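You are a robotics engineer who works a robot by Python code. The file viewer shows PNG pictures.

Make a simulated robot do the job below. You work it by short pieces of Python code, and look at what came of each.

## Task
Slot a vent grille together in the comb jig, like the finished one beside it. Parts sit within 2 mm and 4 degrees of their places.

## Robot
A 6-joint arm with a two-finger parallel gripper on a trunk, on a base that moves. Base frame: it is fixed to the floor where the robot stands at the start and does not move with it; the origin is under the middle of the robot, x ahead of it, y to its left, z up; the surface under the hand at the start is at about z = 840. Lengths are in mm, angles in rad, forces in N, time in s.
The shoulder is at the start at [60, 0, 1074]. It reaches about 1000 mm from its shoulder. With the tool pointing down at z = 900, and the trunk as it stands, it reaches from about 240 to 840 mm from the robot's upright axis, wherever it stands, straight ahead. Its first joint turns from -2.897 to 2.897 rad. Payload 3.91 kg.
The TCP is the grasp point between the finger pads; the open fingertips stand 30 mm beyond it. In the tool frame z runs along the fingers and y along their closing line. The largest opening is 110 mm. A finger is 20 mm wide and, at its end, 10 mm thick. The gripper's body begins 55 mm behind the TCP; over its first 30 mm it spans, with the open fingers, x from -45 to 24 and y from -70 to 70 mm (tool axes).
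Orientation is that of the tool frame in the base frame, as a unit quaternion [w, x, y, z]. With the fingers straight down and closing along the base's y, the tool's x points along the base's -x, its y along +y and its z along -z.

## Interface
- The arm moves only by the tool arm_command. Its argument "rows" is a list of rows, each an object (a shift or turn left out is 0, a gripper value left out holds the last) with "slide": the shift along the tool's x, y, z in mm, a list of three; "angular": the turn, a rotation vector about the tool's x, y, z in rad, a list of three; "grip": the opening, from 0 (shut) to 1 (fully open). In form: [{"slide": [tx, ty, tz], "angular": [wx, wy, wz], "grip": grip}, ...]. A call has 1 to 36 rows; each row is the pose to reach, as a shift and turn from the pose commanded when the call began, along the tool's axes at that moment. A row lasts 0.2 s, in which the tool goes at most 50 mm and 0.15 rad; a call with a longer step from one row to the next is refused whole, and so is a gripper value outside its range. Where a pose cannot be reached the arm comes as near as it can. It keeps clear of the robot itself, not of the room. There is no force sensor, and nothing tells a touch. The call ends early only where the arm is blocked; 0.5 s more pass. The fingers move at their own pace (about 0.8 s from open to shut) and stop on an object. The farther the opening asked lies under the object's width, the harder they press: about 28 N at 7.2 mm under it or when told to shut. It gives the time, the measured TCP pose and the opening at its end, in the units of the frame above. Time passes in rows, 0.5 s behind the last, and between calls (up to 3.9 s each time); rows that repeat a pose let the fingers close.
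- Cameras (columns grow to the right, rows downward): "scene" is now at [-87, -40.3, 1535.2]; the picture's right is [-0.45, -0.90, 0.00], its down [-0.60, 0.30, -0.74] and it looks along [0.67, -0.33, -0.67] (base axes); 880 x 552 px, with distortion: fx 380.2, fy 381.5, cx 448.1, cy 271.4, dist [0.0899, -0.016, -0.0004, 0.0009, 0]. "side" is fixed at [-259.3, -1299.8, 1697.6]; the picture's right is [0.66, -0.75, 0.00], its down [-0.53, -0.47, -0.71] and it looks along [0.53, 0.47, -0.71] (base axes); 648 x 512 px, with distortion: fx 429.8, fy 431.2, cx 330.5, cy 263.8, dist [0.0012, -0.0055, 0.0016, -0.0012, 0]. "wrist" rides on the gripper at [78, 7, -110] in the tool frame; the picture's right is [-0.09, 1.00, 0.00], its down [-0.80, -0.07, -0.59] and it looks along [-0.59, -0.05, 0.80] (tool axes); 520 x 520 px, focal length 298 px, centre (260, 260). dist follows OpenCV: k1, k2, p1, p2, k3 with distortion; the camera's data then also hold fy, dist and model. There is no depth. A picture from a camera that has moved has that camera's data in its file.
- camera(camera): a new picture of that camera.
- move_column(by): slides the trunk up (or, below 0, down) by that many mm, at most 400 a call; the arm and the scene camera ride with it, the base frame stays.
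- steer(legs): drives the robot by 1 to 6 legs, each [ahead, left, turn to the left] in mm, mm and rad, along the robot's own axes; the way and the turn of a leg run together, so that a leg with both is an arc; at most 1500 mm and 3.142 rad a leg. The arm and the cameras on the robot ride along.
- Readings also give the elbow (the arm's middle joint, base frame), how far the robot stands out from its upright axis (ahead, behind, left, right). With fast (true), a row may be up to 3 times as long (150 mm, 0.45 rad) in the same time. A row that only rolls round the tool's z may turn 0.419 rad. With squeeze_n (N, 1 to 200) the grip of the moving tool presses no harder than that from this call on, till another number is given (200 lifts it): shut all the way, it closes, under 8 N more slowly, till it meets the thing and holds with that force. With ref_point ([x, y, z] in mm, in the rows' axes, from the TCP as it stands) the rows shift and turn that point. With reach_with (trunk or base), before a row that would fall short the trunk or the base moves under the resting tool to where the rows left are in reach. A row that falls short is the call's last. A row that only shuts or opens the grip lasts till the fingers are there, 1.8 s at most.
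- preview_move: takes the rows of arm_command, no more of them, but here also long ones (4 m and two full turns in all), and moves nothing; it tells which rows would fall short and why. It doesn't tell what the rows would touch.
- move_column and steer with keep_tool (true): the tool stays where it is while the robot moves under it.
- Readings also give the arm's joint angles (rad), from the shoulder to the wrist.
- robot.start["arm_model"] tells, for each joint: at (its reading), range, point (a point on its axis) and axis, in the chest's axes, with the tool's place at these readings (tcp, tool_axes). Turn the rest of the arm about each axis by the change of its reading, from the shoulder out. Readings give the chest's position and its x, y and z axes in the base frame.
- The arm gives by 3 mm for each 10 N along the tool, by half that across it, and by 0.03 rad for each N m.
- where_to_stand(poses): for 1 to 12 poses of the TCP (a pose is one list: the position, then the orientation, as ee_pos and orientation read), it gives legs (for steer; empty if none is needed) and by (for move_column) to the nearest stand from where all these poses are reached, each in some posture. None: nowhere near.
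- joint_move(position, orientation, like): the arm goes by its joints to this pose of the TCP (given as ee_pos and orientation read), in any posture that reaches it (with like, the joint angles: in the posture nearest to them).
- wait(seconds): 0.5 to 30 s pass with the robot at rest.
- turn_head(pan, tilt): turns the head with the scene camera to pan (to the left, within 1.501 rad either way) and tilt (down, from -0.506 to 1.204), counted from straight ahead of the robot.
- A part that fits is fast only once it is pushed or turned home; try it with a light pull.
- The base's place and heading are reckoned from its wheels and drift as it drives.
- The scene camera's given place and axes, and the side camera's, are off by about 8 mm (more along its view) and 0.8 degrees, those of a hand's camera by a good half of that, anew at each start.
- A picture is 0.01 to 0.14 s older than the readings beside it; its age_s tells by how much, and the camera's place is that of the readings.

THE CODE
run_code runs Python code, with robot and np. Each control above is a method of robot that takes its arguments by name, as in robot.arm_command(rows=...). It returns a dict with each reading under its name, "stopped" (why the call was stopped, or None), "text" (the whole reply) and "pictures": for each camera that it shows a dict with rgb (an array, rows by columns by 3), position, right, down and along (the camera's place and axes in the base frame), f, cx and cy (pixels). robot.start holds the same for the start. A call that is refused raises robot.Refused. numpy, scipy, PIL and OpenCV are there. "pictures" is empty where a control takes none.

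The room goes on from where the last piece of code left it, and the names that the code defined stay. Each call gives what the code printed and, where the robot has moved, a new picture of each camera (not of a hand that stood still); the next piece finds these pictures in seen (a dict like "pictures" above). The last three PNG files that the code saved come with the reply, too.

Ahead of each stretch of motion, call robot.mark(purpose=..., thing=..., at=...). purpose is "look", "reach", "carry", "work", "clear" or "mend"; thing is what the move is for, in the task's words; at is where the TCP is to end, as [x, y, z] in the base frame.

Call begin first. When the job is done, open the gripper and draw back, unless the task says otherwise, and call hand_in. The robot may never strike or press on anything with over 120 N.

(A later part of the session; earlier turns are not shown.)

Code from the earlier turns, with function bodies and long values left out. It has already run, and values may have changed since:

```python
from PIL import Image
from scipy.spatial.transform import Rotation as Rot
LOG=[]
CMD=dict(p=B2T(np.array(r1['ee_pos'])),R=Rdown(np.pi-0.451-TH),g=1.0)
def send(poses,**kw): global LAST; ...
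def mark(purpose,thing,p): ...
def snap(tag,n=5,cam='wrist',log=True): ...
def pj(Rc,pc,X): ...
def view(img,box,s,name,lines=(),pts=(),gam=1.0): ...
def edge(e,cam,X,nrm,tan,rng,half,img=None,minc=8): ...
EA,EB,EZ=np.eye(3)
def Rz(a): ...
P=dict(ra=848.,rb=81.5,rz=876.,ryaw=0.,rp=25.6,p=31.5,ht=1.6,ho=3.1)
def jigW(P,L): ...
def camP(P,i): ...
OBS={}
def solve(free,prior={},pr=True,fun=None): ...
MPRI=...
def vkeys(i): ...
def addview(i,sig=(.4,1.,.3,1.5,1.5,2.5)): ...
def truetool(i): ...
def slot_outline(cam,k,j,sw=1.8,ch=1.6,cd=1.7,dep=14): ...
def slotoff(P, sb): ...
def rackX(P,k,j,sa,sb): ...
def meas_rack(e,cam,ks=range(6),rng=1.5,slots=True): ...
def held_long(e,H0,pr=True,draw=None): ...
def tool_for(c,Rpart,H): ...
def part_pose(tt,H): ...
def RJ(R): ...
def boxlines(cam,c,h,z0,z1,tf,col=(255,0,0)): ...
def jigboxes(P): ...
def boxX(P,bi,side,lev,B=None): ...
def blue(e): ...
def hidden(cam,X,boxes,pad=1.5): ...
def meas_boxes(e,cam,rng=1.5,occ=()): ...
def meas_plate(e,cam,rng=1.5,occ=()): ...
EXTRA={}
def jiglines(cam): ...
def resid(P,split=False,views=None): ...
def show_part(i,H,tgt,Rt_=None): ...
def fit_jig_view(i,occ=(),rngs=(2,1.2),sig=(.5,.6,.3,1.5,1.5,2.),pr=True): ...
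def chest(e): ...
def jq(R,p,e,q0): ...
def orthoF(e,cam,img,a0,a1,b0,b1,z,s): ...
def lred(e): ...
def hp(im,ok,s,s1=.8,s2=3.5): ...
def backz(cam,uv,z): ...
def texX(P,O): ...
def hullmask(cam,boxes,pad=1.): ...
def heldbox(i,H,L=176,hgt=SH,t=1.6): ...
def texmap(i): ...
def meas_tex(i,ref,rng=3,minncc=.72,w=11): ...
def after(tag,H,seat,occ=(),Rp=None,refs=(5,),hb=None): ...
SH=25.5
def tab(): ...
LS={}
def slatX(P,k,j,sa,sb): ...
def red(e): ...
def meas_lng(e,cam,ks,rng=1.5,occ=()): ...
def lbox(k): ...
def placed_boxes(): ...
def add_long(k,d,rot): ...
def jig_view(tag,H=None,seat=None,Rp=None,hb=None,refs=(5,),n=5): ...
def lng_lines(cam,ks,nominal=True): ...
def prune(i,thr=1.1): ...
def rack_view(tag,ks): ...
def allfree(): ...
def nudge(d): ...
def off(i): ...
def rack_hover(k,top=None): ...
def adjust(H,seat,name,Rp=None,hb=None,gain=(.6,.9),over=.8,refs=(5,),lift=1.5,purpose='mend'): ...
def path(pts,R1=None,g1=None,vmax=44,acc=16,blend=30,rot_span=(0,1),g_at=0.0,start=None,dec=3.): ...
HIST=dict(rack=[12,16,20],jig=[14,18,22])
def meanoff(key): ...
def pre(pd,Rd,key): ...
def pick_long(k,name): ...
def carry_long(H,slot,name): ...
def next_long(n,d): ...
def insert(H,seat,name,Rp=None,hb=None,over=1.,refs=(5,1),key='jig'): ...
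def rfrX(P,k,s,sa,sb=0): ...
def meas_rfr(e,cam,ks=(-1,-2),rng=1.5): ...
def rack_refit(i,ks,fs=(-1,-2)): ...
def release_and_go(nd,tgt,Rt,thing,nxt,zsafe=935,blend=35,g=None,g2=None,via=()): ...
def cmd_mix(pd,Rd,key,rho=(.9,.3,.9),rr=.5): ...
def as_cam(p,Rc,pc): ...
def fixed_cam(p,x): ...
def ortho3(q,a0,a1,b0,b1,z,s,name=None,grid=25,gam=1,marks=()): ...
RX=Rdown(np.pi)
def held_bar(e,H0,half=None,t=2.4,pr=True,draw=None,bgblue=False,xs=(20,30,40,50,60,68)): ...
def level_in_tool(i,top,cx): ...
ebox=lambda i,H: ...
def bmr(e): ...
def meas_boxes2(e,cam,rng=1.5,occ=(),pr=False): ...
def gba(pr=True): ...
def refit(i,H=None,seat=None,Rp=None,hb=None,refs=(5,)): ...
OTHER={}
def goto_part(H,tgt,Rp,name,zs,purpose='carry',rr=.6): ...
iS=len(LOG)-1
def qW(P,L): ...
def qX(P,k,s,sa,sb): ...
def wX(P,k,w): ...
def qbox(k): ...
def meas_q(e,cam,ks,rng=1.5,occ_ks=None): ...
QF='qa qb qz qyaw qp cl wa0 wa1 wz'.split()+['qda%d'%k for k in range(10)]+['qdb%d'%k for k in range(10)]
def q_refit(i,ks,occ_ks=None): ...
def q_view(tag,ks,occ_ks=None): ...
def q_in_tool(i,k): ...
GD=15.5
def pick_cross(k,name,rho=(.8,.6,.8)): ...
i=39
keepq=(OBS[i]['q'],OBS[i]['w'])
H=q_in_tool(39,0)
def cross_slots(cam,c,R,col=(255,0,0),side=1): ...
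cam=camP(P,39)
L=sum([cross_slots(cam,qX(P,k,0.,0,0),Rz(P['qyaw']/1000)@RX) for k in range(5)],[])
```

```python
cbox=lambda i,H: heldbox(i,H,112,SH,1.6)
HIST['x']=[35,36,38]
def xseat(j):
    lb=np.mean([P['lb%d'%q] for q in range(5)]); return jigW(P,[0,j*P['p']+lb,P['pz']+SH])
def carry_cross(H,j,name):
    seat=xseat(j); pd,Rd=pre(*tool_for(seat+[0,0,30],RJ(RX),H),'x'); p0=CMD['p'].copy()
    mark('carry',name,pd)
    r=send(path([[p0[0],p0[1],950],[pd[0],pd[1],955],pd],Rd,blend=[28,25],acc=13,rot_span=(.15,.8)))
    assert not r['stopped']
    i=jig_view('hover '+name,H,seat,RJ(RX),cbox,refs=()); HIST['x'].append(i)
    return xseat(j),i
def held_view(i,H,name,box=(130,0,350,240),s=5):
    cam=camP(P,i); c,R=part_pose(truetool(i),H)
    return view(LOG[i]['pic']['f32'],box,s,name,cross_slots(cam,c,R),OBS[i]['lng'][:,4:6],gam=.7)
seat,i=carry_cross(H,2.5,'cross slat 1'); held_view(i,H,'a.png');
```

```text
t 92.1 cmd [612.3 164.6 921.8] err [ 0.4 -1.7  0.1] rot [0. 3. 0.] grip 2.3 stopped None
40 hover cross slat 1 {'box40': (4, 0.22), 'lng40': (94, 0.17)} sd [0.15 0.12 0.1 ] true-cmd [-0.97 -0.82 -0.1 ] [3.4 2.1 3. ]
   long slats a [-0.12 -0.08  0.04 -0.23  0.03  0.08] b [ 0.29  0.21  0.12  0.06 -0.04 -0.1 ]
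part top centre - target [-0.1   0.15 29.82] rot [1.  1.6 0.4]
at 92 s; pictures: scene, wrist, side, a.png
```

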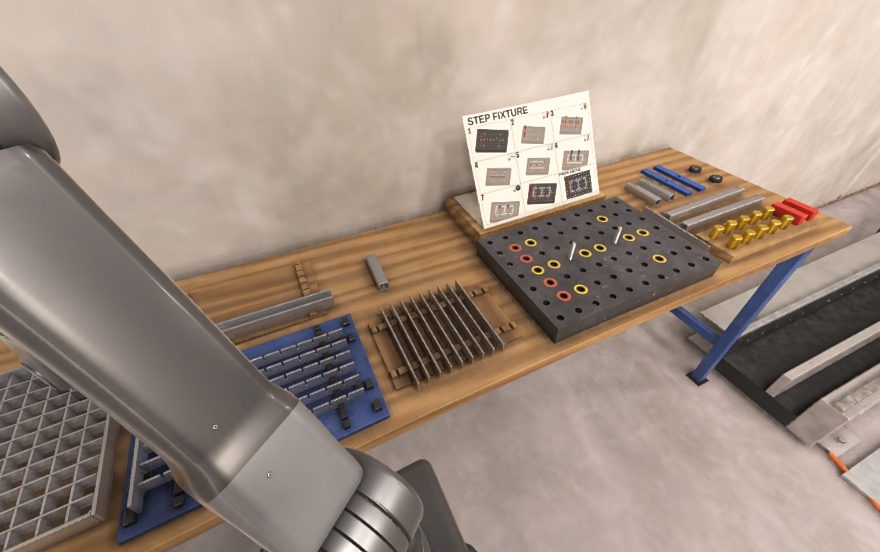

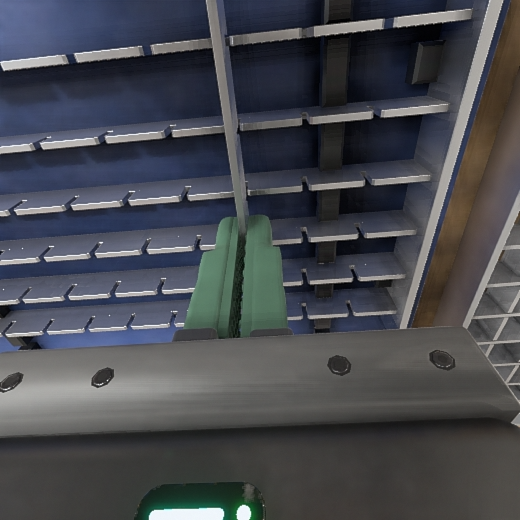

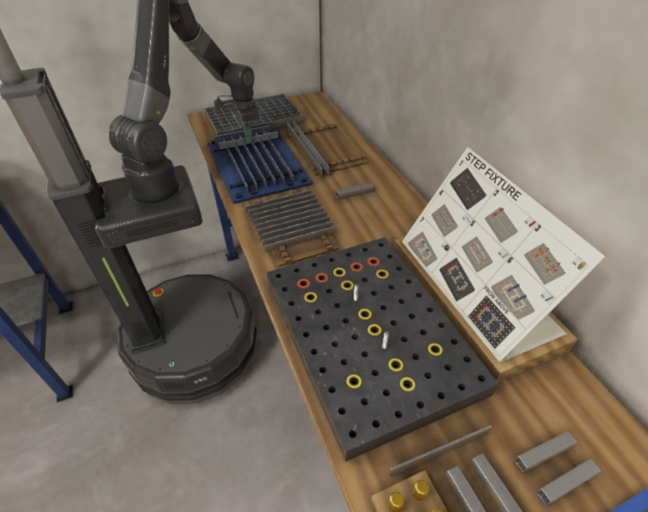

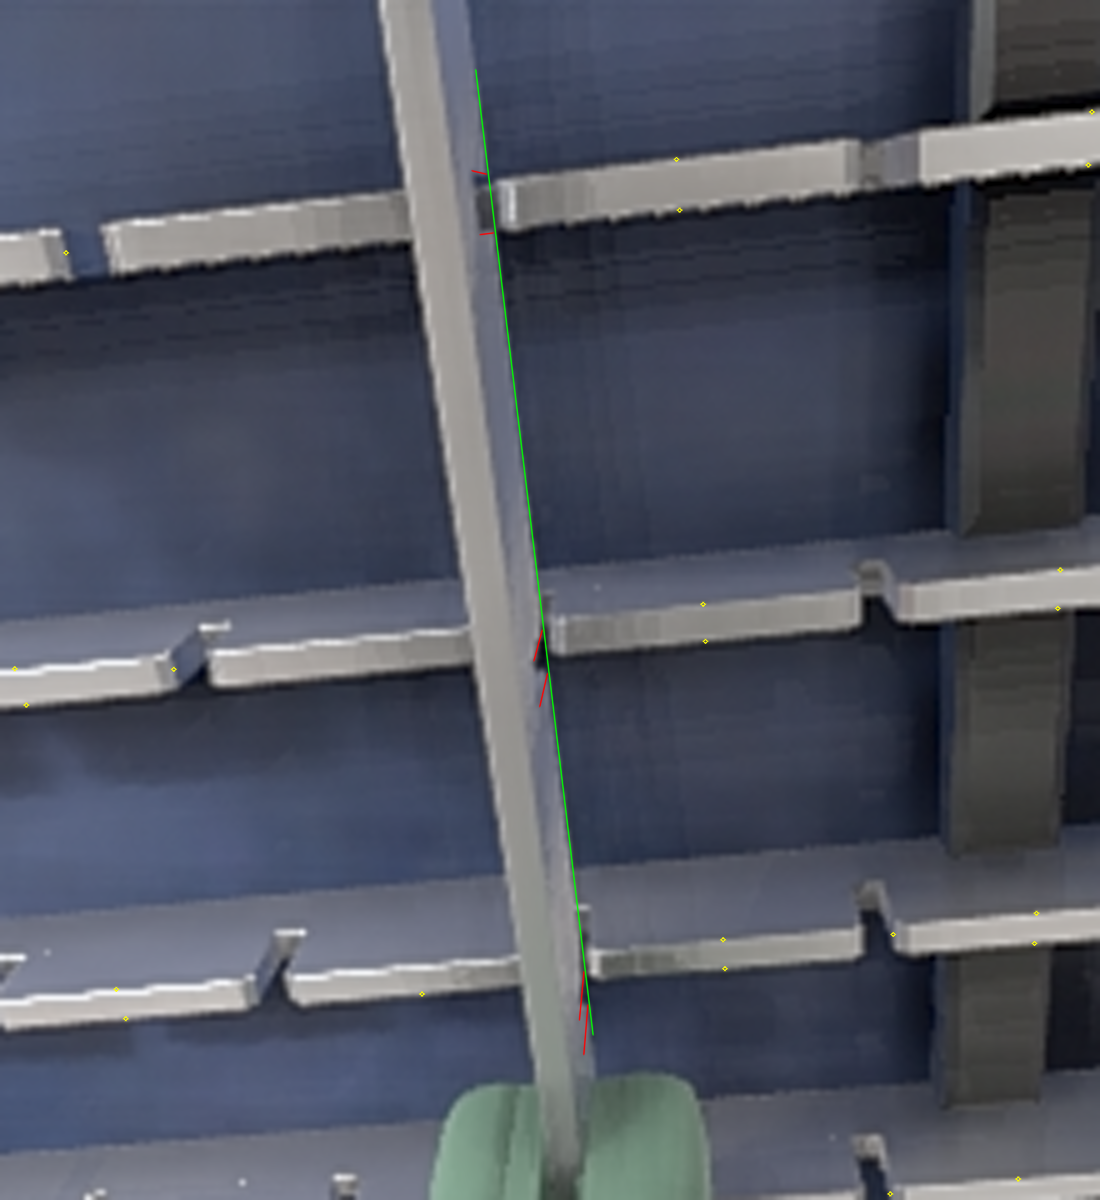

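```python
def insert_cross(H,seat,name,over=3.,rho=(.8,.6,.9)):
    pd,Rd=tool_for(seat,RJ(RX),H); pc_,Rc_=cmd_mix(pd,Rd,'x',rho); h=CMD['p'][2]-pc_[2]
    mark('work',name,pc_)
    r=send([(pc_+[0,0,z],Rc_,None) for z in(h-3,20,13,7,1,-over)]); assert not r['stopped']
    i=jig_view('seat '+name,H,seat,RJ(RX),cbox,refs=()); c,R=part_pose(truetool(i),H)
    return i,c-seat
i,d=insert_cross(H,seat,'cross slat 1'); held_view(i,H,'a.png');
```

```text
t 93.6 cmd [612.4 164.3 889. ] err [-1.6 -1.8  4.1] rot [3. 2. 0.] grip 2.3 stopped None
41 seat cross slat 1 {'box41': (5, 0.8), 'lng41': (67, 0.16)} sd [0.14 0.11 0.09] true-cmd [-1.42 -0.89  3.1 ] [5.3 2.6 3.7]
   long slats a [-0.16 -0.24 -0.28 -0.29 -0.39  0.  ] b [-0.05 -0.11 -0.23 -0.27 -0.37  0.15]
part top centre - target [-0.48  0.01  0.19] rot [2.3 1.1 0.9]
at 94 s; pictures: scene, wrist, side, a.png
```

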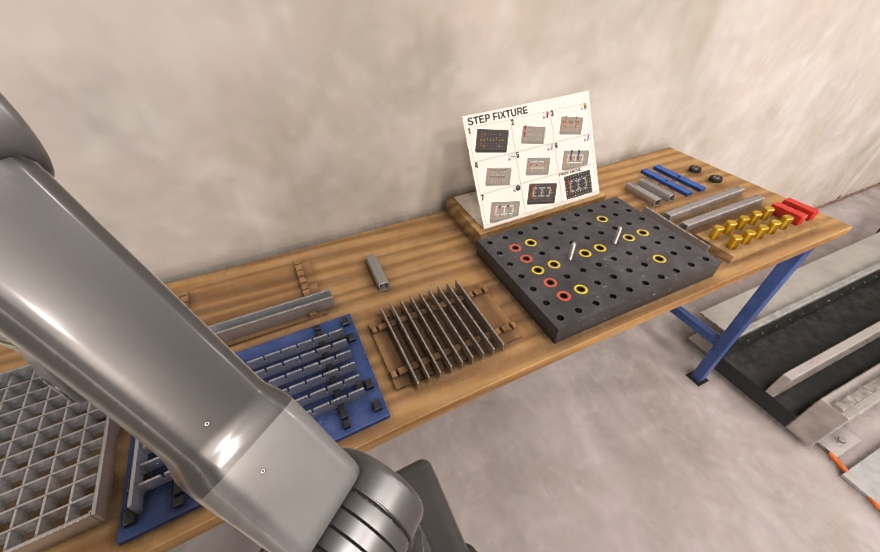

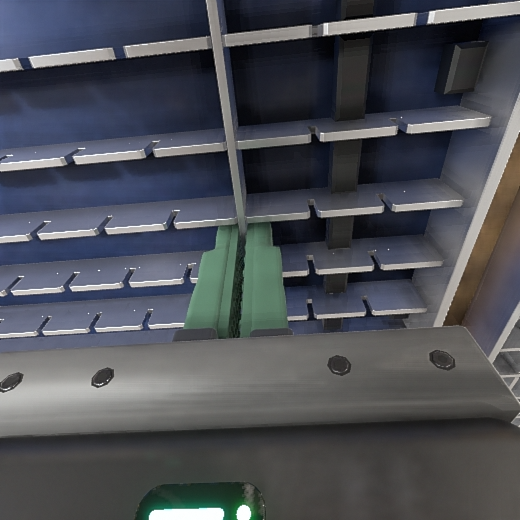

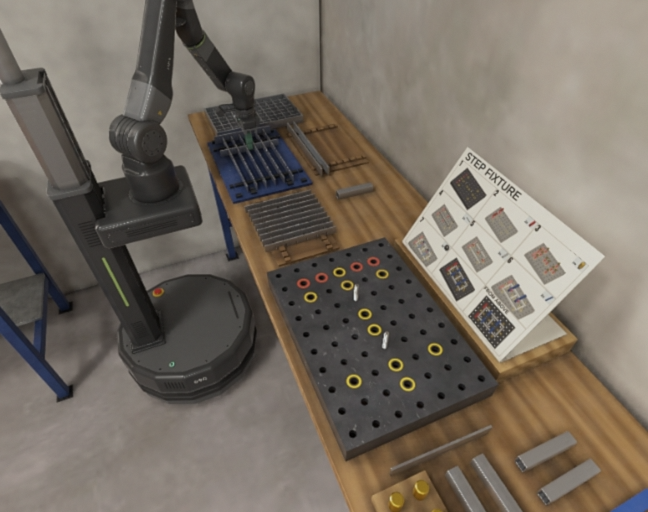

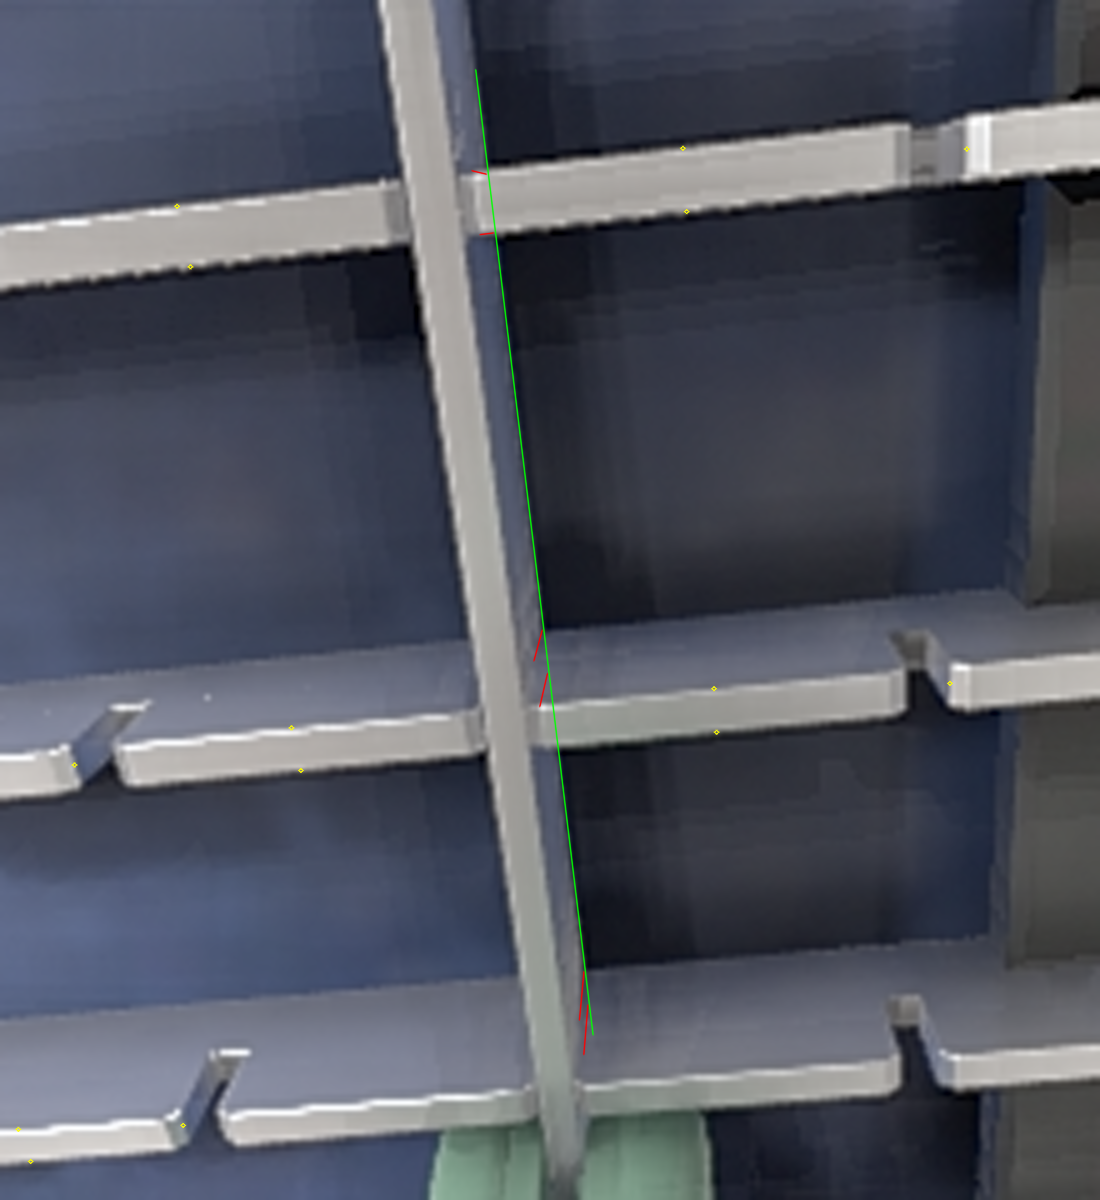

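```python
p0=CMD['p'].copy(); R0=CMD['R']
mark('work','cross slat 1',p0+[0,0,6])
send([(p0+[0,0,z],R0,None) for z in(3.5,6)])
i=jig_view('pull X1',H,seat,RJ(RX),cbox,refs=())
a=view(LOG[41]['pic']['f32'],(200,0,500,260),3,None,gam=.7); b=view(LOG[i]['pic']['f32'],(200,0,500,260),3,None,gam=.7); Image.fromarray(np.hstack([a,b])).save('a.png')
```

```text
t 94.5 cmd [612.4 164.3 895. ] err [-1.  -1.2  0.6] rot [1. 4. 0.] grip 2.3 stopped None
42 pull X1 {'box42': (6, 0.73), 'lng42': (72, 0.19)} sd [0.15 0.1  0.09] true-cmd [-1.27 -1.17  0.61] [3.5 3.6 2.5]
   long slats a [-0.14 -0.22 -0.25 -0.24 -0.13  0.  ] b [-0.02 -0.13 -0.36 -0.39 -0.51  0.15]
part top centre - target [-0.34 -0.3   3.7 ] rot [ 0.5  2.1 -0.3]
at 94 s; pictures: scene, wrist, side, a.png
```

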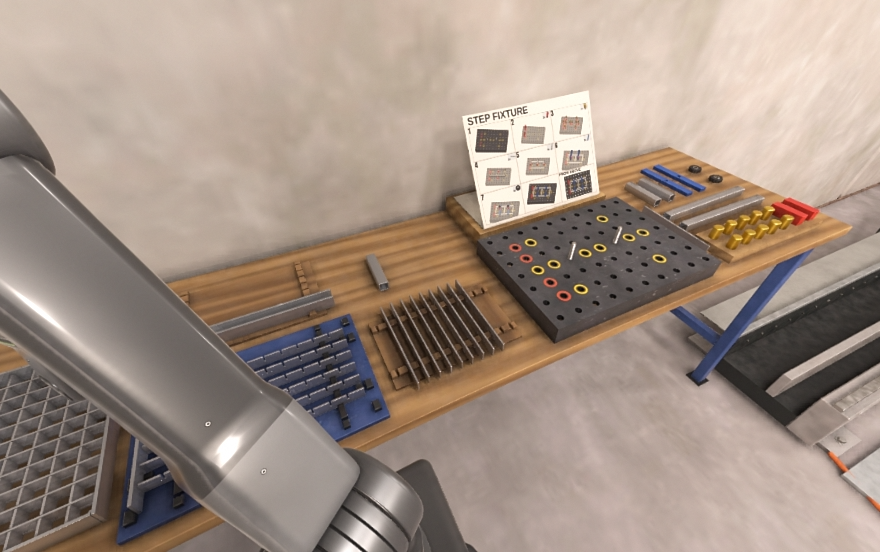

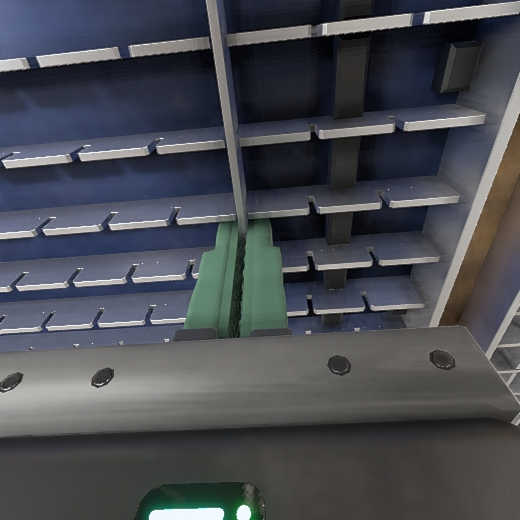

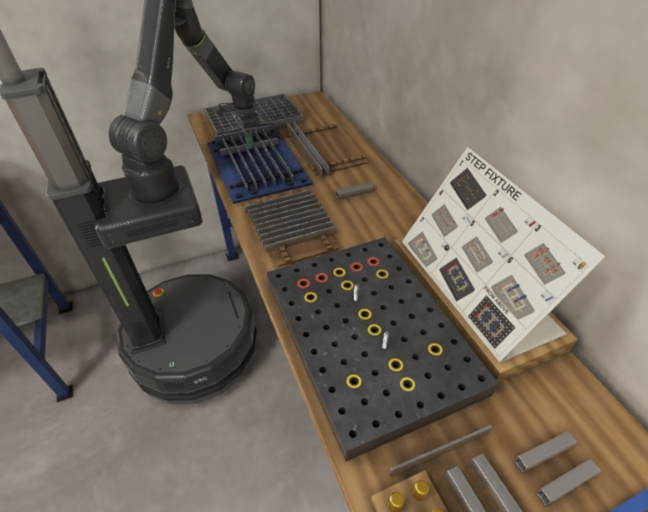

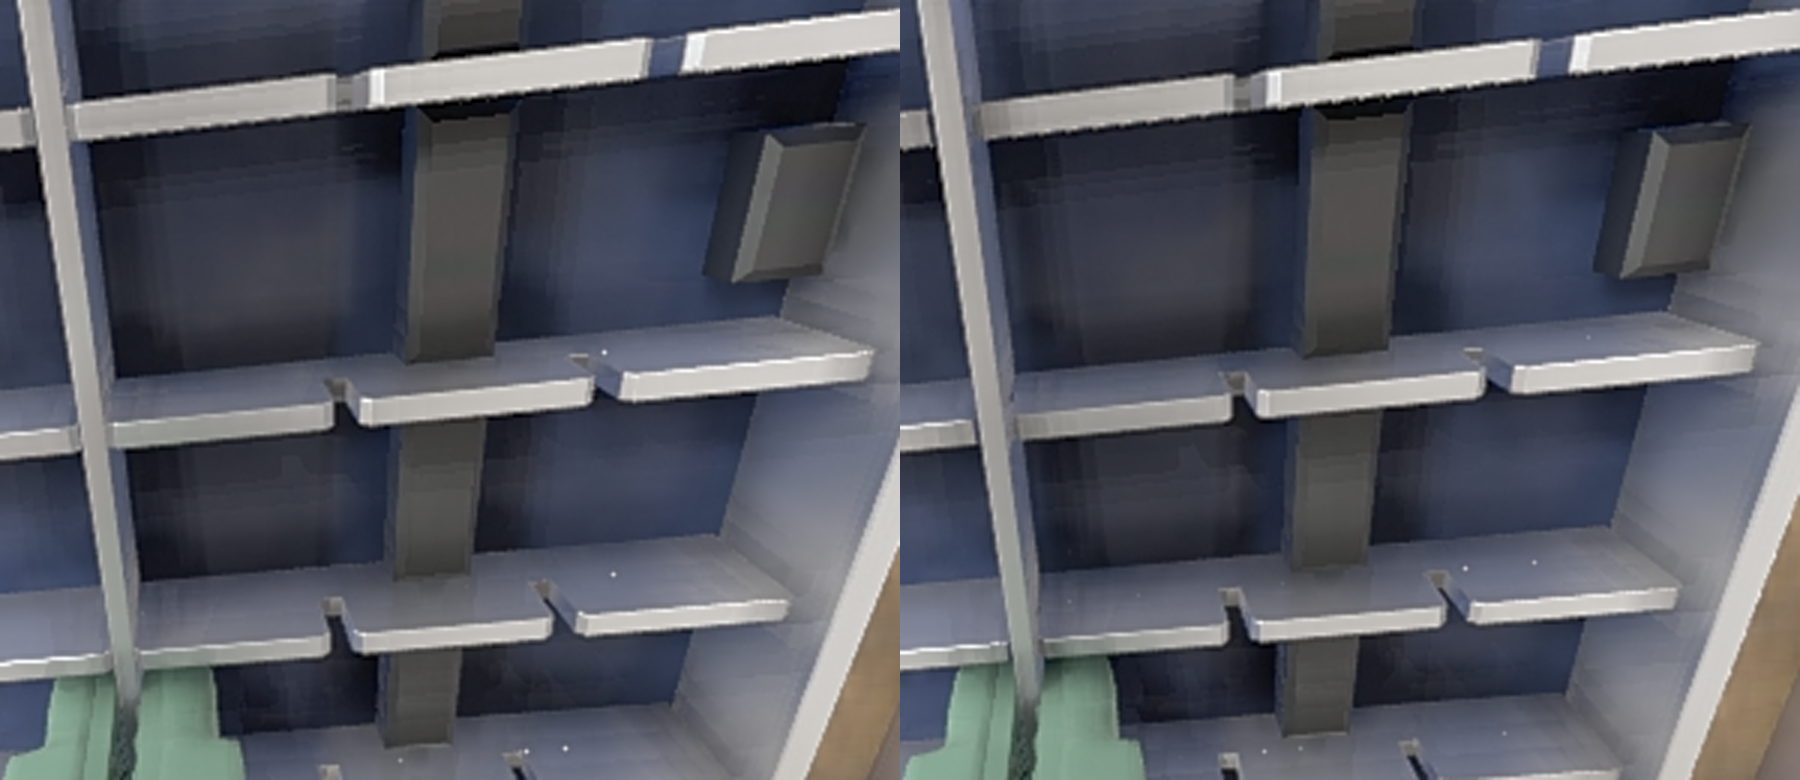

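```python
mark('work','cross slat 1',p0+[0,0,-6])
send([(p0+[0,0,z],R0,None) for z in(2,-2,-6,-6)])
i=jig_view('press X1',H,seat,RJ(RX),cbox,refs=())
send([(p0+[0,0,z],R0,None) for z in(0,3.5,5)])
i=jig_view('pull2 X1',H,seat,RJ(RX),cbox,refs=())
```

```text
t 95.3 cmd [612.4 164.3 883. ] err [-1.7 -1.3  8. ] rot [1. 2. 0.] grip 2.3 stopped None
43 press X1 {'box43': (6, 0.58), 'lng43': (67, 0.15)} sd [0.11 0.1  0.08] true-cmd [-1.02 -1.23  8.9 ] [4.7 2.3 3.6]
   long slats a [-0.17 -0.27 -0.31 -0.31 -0.42  0.  ] b [-0.03 -0.14 -0.23 -0.31 -0.44  0.15]
part top centre - target [-0.08 -0.34 -0.01] rot [1.7 0.8 0.8]
t 96.2 cmd [612.4 164.3 894. ] err [-0.5 -1.6  0.8] rot [1. 2. 0.] grip 2.3 stopped None
44 pull2 X1 {'box44': (5, 0.52), 'lng44': (71, 0.17)} sd [0.15 0.1  0.09] true-cmd [-1.37 -0.85 -0.4 ] [4.  1.7 3.6]
   long slats a [-0.14 -0.23 -0.28 -0.27 -0.28  0.  ] b [-0.08 -0.21 -0.29 -0.4  -0.46  0.15]
part top centre - target [-0.41  0.03  1.69] rot [1.  0.2 0.8]
at 96 s; pictures: scene, wrist, side
```

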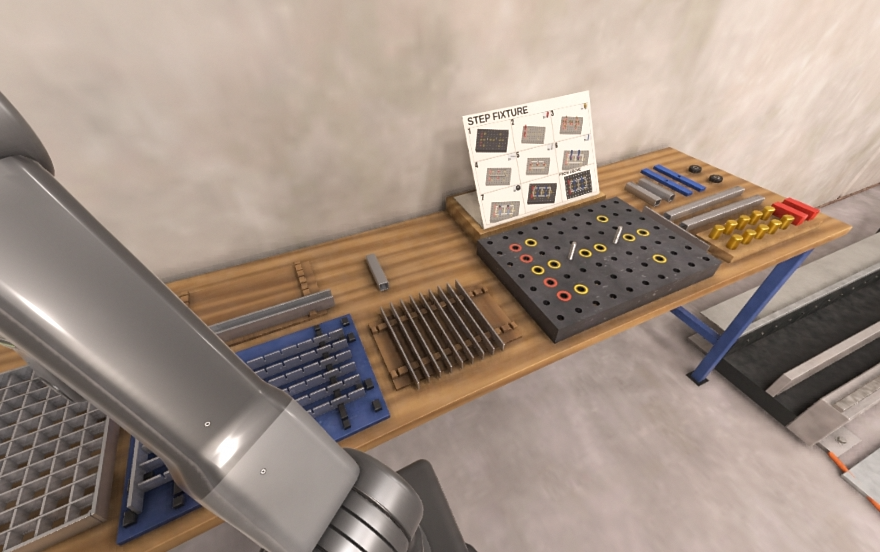

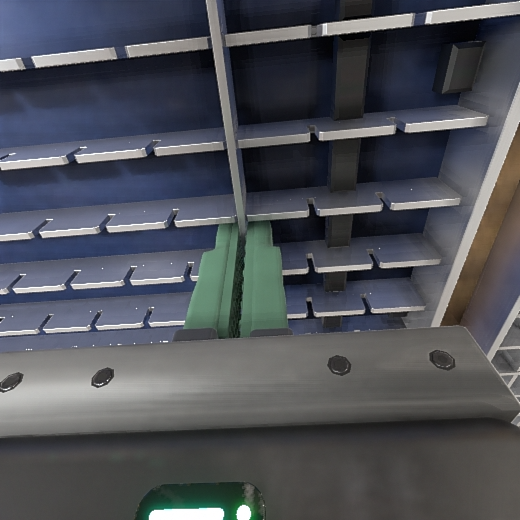

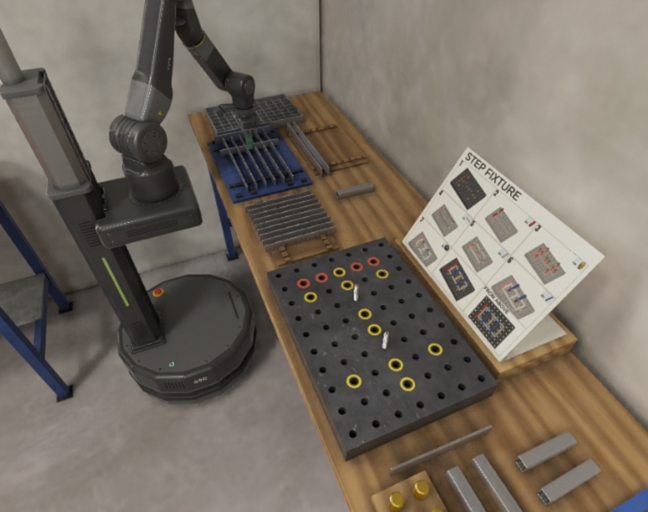

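```python
XS=[]
def crsX(P,j,s,sb):
    j,s,sb=np.broadcast_arrays(*map(np.asarray,(j,s,sb))); lb=np.array([P['lb%d'%q] for q in range(6)])
    return jigW(P,np.stack([s,j*P['p']+sb*P['ht']+np.interp(s,(np.arange(6)-2.5)*P['p'],lb),0*s+P['pz']+P['sh']],-1))
EXTRA['crs']=lambda P,O:crsX(P,*O[:,:3].T)
def meas_crs(e,cam,rng,occ):
    O=[]
    for j in XS:
        for s in np.arange(-96,97,32.):
            for sb in(-1,1):
                X=crsX(P,j,s,sb)
                if any(hidden(cam,X+t*EA,occ) for t in(-8,0,8)): continue
                m=edge(e,cam,X,sb*EB,EA,rng,8,img=red(e),minc=5)
                if m: O.append((j,s,sb,*m[0],*m[1]))
    return np.array(O).reshape(-1,7)
def xbox(j):
    c=crsX(P,j,0.,0); return c-[112,2.2,SH],c+[112,2.2,0]
def refit(i,H=None,seat=None,Rp=None,hb=None,refs=()):
    e=LOG[i]; own=[k+str(q) for q in LS for k in('la','lb','ly')]; fun=lambda Q:resid(Q,views=[i])
    for it,rng in enumerate((2.3,1.3,.9)):
        held=[(hb or heldbox)(i,H)] if H is not None else []
        others=list(OTHER.values()); xb=[xbox(j) for j in XS]; e['occ']=placed_boxes()+others+held+xb; cam=camP(P,i)
        L=meas_lng(e,cam,LS,rng,held+others); L=L[~np.isin(L[:,1],XS)]
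        OBS[i]=dict(plate=meas_plate(e,cam,rng,e['occ']),box=meas_boxes2(e,cam,rng,e['occ']),lng=L,crs=meas_crs(e,cam,rng,held+others))
        fr=vkeys(i)+(own if it else []); solve(fr,MPRI,False,fun=fun)
        if it: prune(i)
        sd_=solve(fr,MPRI,False,fun=fun)
    Rt,pt=truetool(i)
    print(i,e['tag'],{k:(len(v),round(float(np.sqrt(np.mean((v*.4)**2))),2)) for k,v in resid(P,True,[i]).items()},'true-cmd',(pt-e['cmd']['p']).round(2),(1000*Rot.from_matrix(Rt@e['cmd']['R'].T).as_rotvec()).round(1))
    print('   long slats a',np.round([P['la%d'%q] for q in LS],2),'b',np.round([P['lb%d'%q] for q in LS],2))
    if H is not None: return show_part(i,H,seat,Rp)
_mq=meas_q
def meas_q(e,cam,ks,rng=1.5,occ_ks=None):
    O,W=_mq(e,cam,ks,rng,occ_ks); return O,W[W[:,1]==0]
GD=18.3
def next_cross(n,jdone,j,down=0.):
    """n cross slats are in, the last still held at jdone; fetch the next to hover over row j"""
    XS.append(jdone); lb=np.mean([P['lb%d'%q] for q in range(5)])
    for q in range(6): MPRI['lb%d'%q]=(lb,.4)
    k=n; name='cross slat %d'%(n+1); tgt,Rt=pre(qX(P,k,0.,0,0)+[0,0,41],Rz(P['qyaw']/1000)@RX,'q')
    p1=CMD['p']-[0,0,down]; R1=CMD['R']
    mark('clear','cross slat %d'%n,p1); send(([(p1,R1,None)] if down else [])+[(p1,R1,13/110)])
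    mark('reach',name,tgt); send(path([[p1[0],p1[1],936],[tgt[0],tgt[1],938],tgt],Rt,blend=[28,22],rot_span=(.12,.88),dec=4))
    i=q_view('hover '+name,range(k,10)); HIST['q'].append(i); h=q_in_tool(i,k); print('slat in tool',h.round(2)); assert abs(h[1])<4.5
    H=pick_cross(k,name)
    seat,i=carry_cross(H,j,name); held_view(i,H,'a.png',(170,0,330,240),4)
    return H,seat
H,seat=next_cross(1,2.5,4.5,down=2.8)
```

```text
t 97.1 cmd [612.4 164.3 891.2] err [-1.4 -1.7  0.4] rot [-1.  1.  0.] grip 13.1 stopped None
t 100.8 cmd [ 608.5 -186.8  914. ] err [-2.2 -0.8  1.3] rot [-1.  5.  0.] grip 13.1 stopped None
45 hover cross slat 2 {'q45': (54, 0.19), 'w45': (8, 0.43)} sd [0.09 0.08 0.21] true-cmd [-3.12 -0.38  1.06] [ 1.4  3.7 -0.9]
slat in tool [-1.23 -1.34 42.21 -0.5   5.7 ]
t 102.4 cmd [ 609.4 -188.   890.2] err [-1.4 -1.2  0.3] rot [ 1.  8. -2.] grip 2.3 stopped None
46 grip cross slat 2 {'q46': (27, 0.09), 'w46': (6, 0.15)} sd [0.07 0.13 0.26] true-cmd [-2.03 -0.67  0.41] [3.4 4.8 1.4]
in hand [ 0.95 -0.02 17.78  2.11  2.51]
t 106.7 cmd [613.8 227.9 924.5] err [-1.7 -0.3  0.1] rot [-2.  1.  0.] grip 1.9 stopped None
47 hover cross slat 2 {'box47': (6, 0.43), 'plate47': (10, 0.22), 'lng47': (60, 0.17), 'crs47': (10, 0.14)} true-cmd [-1.92 -0.25 -0.25] [1.8 0.7 3.4]
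   long slats a [ 0.31  0.18  0.06 -0.05 -0.13 -0.24] b [-0.03 -0.08 -0.1  -0.28 -0.31 -0.43]
part top centre - target [-1.01  0.66 29.72] rot [-0.8 -0.2  0.7]
at 107 s; pictures: scene, wrist, side, a.png
```

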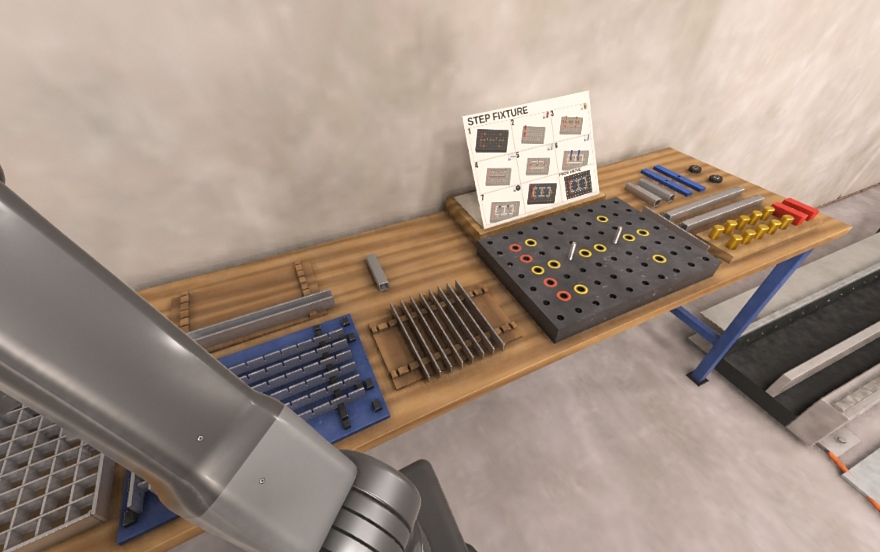

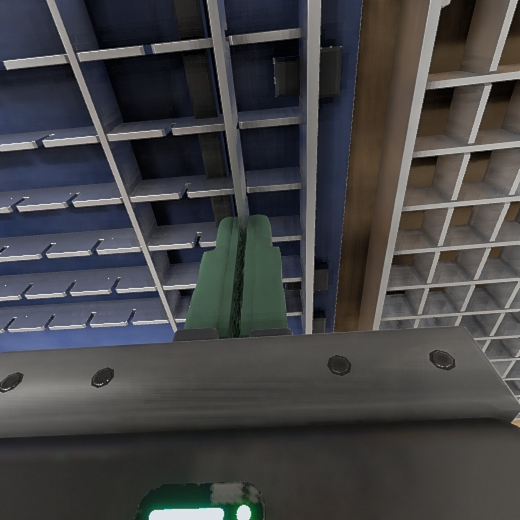

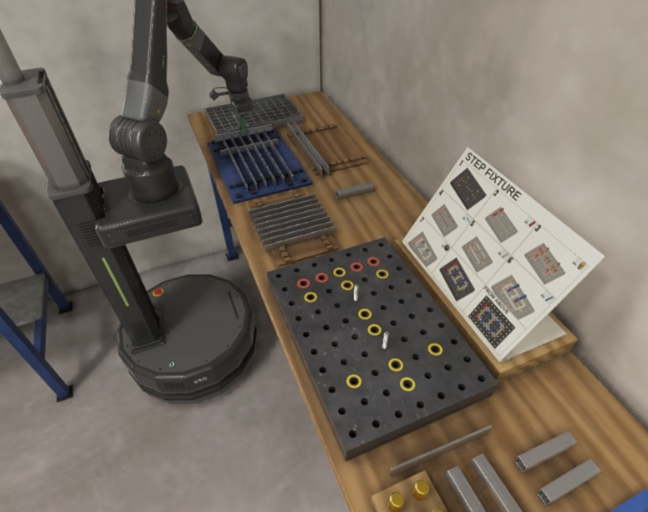

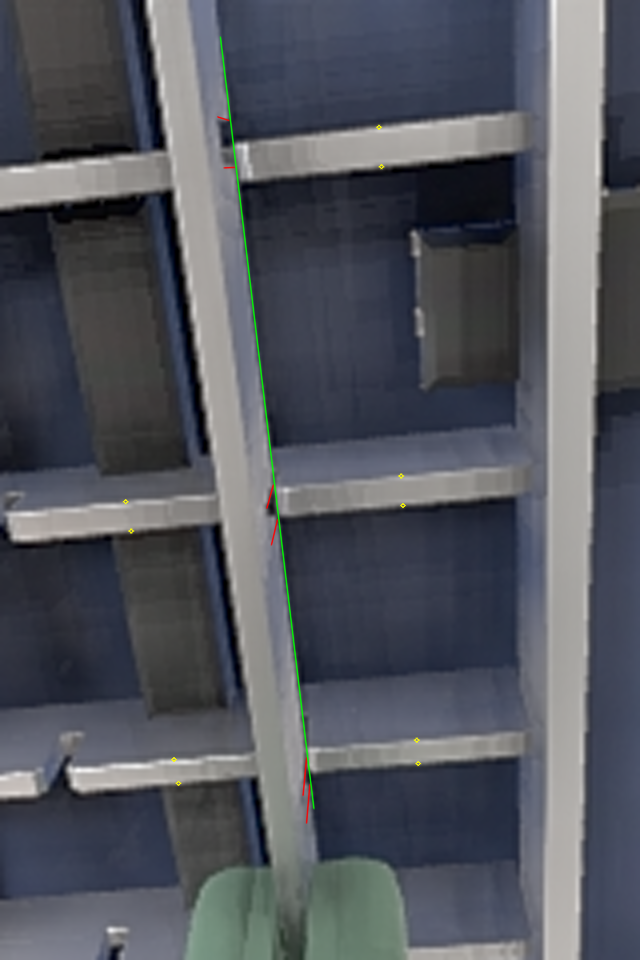

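```python
i,d=insert_cross(H,seat,'cross slat 2',over=1.5)
```

```text
t 108.1 cmd [614.7 227.7 893.3] err [-0.6  1.1  1.6] rot [ 0. -0.  0.] grip 1.9 stopped None
48 seat cross slat 2 {'box48': (8, 0.43), 'plate48': (8, 0.25), 'lng48': (38, 0.18), 'crs48': (8, 0.06)} true-cmd [-1.41  0.09  1.55] [0.7 1.5 3.8]
   long slats a [-0.04 -0.18 -0.21 -0.27 -0.31  0.  ] b [ 0.15  0.06 -0.   -0.07 -0.2  -0.29]
part top centre - target [0.41 0.58 0.28] rot [-1.8  0.8  0.9]
at 108 s; pictures: scene, wrist, side
```

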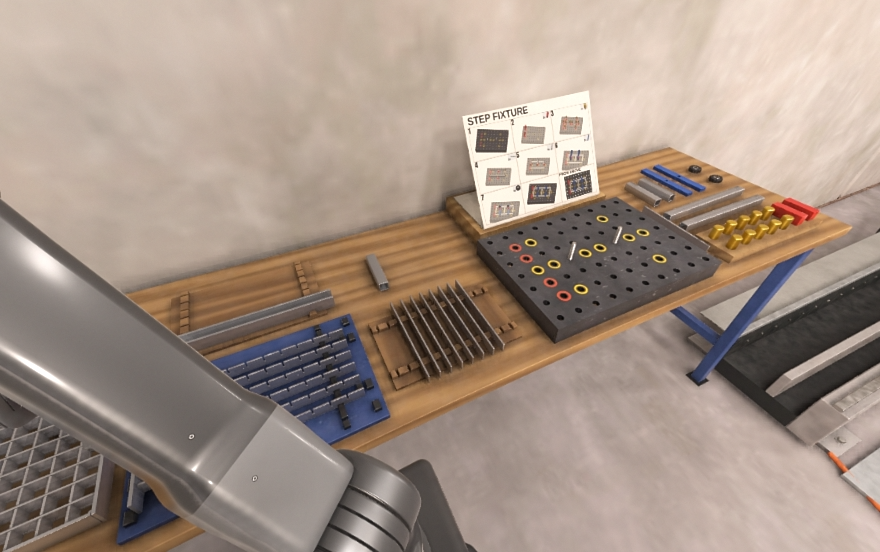

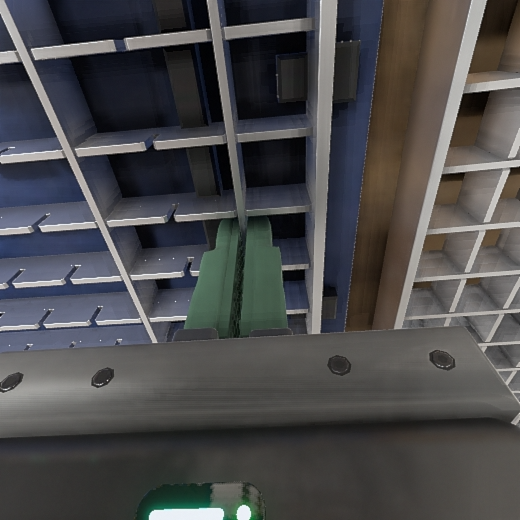

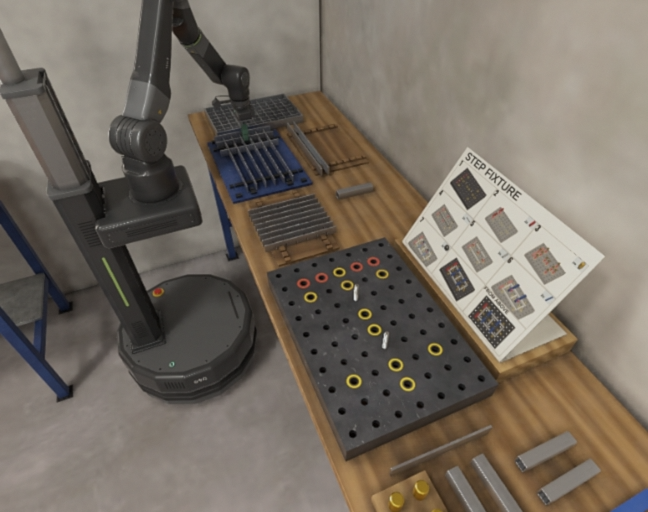

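```python
def slip(i0,i1,H):
    h=[held_bar(LOG[k],np.array(H,float),None,1.6,False,bgblue=True,xs=(28,34,60,66)) for k in(i0,i1)]
    dy=(h[1][1]+47*h[1][3]/1000)-(h[0][1]+47*h[0][3]/1000); print('sideways shift of the held top edge %.2f mm (0.12 per mm of slip)'%dy); return dy
def cycle(n,jdone,j):
    global H,seat
    H,seat=next_cross(n,jdone,j); i0=len(LOG)-1
    c,R=part_pose(truetool(i0),H); assert np.abs((c-seat)[:2]).max()<3.5 and 26<(c-seat)[2]<34
    i,d=insert_cross(H,seat,'cross slat %d'%(n+1),over=1.5); slip(i0,i,H)
    return d
slip(47,48,H)
d=cycle(2,4.5,3.5)
```

```text
sideways shift of the held top edge -0.06 mm (0.12 per mm of slip)
t 109.1 cmd [614.7 227.7 893.3] err [-2.1  1.6  0.2] rot [-1.  4.  0.] grip 12.9 stopped None
t 113.0 cmd [ 612.8 -212.2  913.4] err [-1.7 -1.9  0.1] rot [-0.  6. -2.] grip 12.9 stopped None
49 hover cross slat 3 {'q49': (44, 0.1), 'w49': (10, 0.21)} sd [0.08 0.08 0.21] true-cmd [-2.48 -2.2   0.26] [5.6 4.  1.2]
slat in tool [ 0.02  0.97 40.81  1.86  3.21]
t 114.6 cmd [ 612.7 -211.4  890.9] err [-1.9 -1.6 -1.4] rot [-1.  2.  4.] grip 2.6 stopped None
50 grip cross slat 3 {'q50': (26, 0.11), 'w50': (9, 0.22)} sd [0.06 0.13 0.26] true-cmd [-3.2  -1.16 -1.37] [1.1 1.2 2.9]
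in hand [-0.67 -0.68 16.65  2.26 -1.82]
t 118.7 cmd [612.6 196.2 923.5] err [-0.9 -2.1  0.3] rot [-0. -0. -0.] grip 2.5 stopped None
51 hover cross slat 3 {'box51': (6, 0.63), 'plate51': (10, 0.34), 'lng51': (70, 0.17), 'crs51': (16, 0.18)} true-cmd [-0.96 -0.47 -0.11] [1.3 0.7 4. ]
   long slats a [-0.04 -0.09 -0.15 -0.16 -0.18 -0.29] b [0.37 0.34 0.32 0.25 0.3  0.11]
part top centre - target [ 0.51  0.43 29.96] rot [-1.8  0.2  1.6]
t 120.2 cmd [612.2 196.3 892.1] err [-1.1  0.7  2.7] rot [-1. -0.  1.] grip 2.5 stopped None
52 seat cross slat 3 {'box52': (3, 0.64), 'lng52': (50, 0.15), 'crs52': (14, 0.25)} true-cmd [-1.46 -0.43  1.71] [-1.4 -0.2  4.2]
   long slats a [-0.07 -0.18 -0.32 -0.4  -0.46  0.  ] b [ 0.25  0.2   0.15  0.17  0.08 -0.01]
part top centre - target [-0.38  0.14  0.32] rot [-3.4 -0.8  0.9]
sideways shift of the held top edge -0.04 mm (0.12 per mm of slip)
at 120 s; pictures: scene, wrist, side, a.png
```

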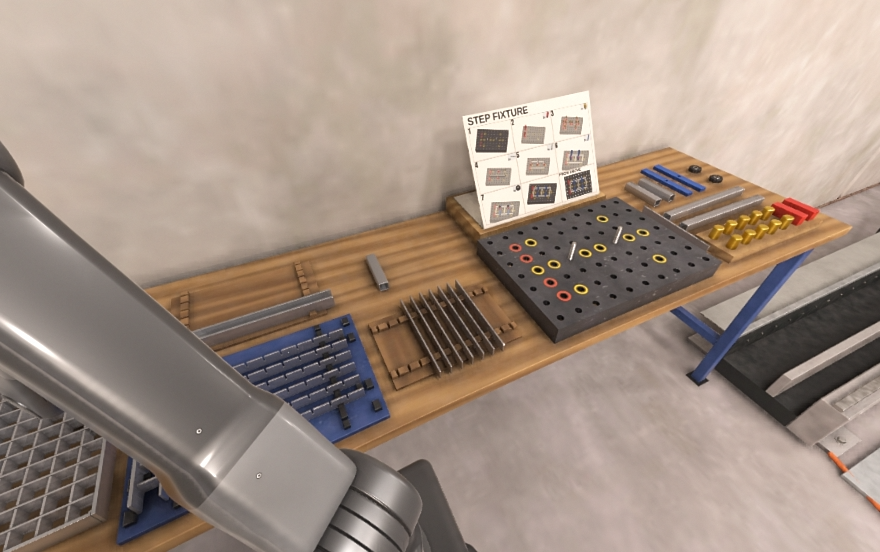

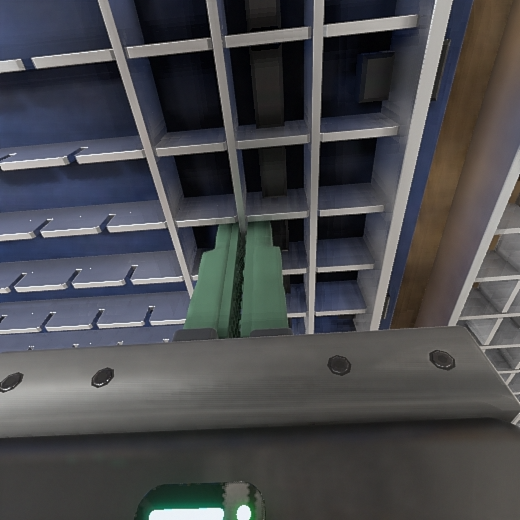

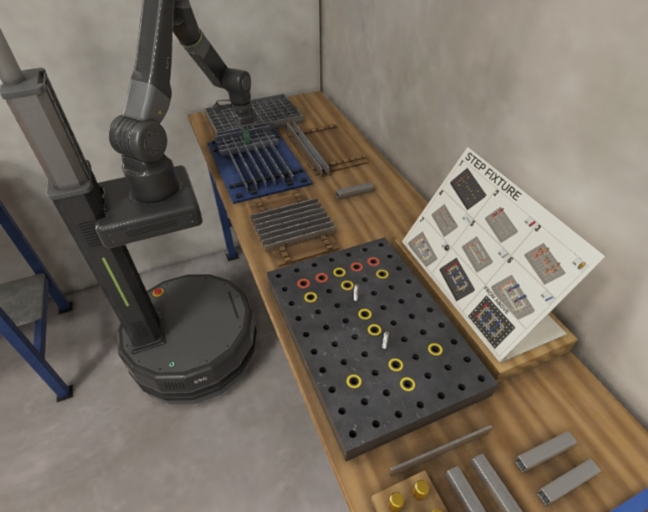

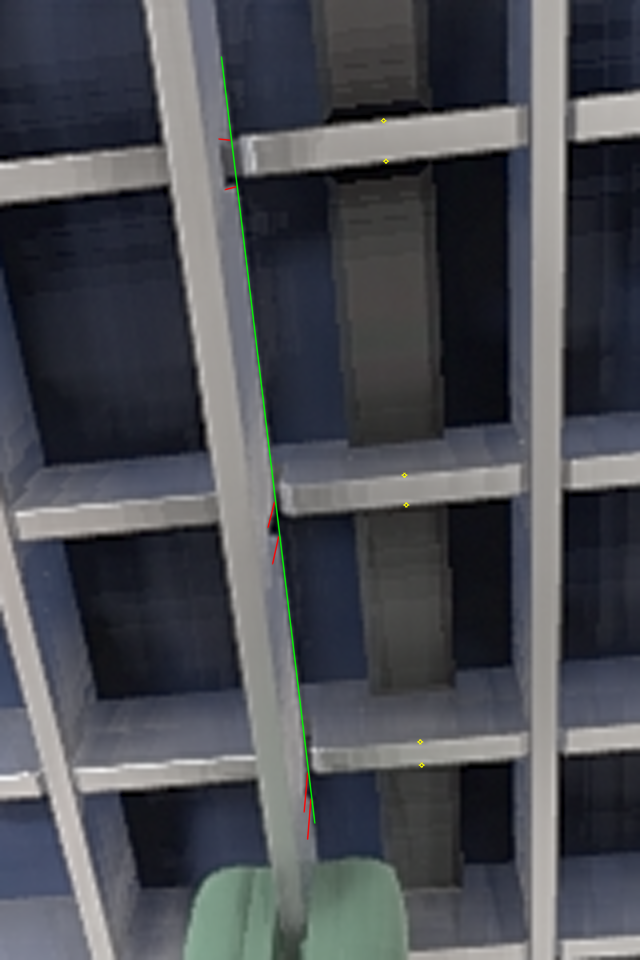

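```python
d=cycle(3,3.5,1.5)
```

```text
t 120.9 cmd [612.2 196.3 892.1] err [-0.4 -0.   0.4] rot [-6.  1.  1.] grip 13.1 stopped None
t 124.9 cmd [ 612.7 -236.7  913.5] err [-0.  -2.5  0.6] rot [-2.  1. -1.] grip 13.1 stopped None
53 hover cross slat 4 {'q53': (43, 0.09), 'w53': (12, 0.26)} sd [0.07 0.08 0.21] true-cmd [-1.17 -1.54 -0.12] [ 1.5 -0.3  0.8]
slat in tool [ 1.51  0.15 40.48  0.77 -2.23]
t 126.3 cmd [ 611.5 -236.7  891.2] err [-0.8 -1.2 -0.4] rot [-2.  4. -1.] grip 2.0 stopped None
54 grip cross slat 4 {'q54': (26, 0.11), 'w54': (11, 0.31)} sd [0.06 0.13 0.26] true-cmd [-1.78 -0.8   0.97] [-1.3 -1.5  1.5]
in hand [-0.37 -0.65 19.31  1.05 -2.05]
t 130.3 cmd [612.7 132.4 926.3] err [-1.6  1.1 -1.6] rot [-3.  1. -2.] grip 1.9 stopped None
55 hover cross slat 4 {'box55': (3, 0.37), 'lng55': (103, 0.18), 'crs55': (30, 0.23)} true-cmd [-0.97  2.21 -1.06] [-0.1  1.9  2.5]
   long slats a [ 0.16  0.11  0.05  0.04 -0.05 -0.06] b [ 0.27  0.15  0.11  0.03 -0.04 -0.12]
part top centre - target [ 0.5   3.01 29.09] rot [-2.9  1.5  0. ]
t 131.7 cmd [612.2 130.1 895.6] err [-1.2 -0.1 10.7] rot [ 1. -5.  3.] grip 2.0 stopped None
56 seat cross slat 4 {'box56': (2, 0.37), 'lng56': (77, 0.18), 'crs56': (24, 0.28)} true-cmd [-1.4  -0.08 12.11] [ 2.2 -3.9  3.5]
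   long slats a [ 0.11  0.02 -0.04 -0.05  0.04  0.  ] b [ 0.18  0.05 -0.02 -0.03 -0.2   0.17]
part top centre - target [-0.28 -1.44 11.6 ] rot [ 1.5 -5.5  0.6]
sideways shift of the held top edge -0.04 mm (0.12 per mm of slip)
at 132 s; pictures: scene, wrist, side, a.png
```

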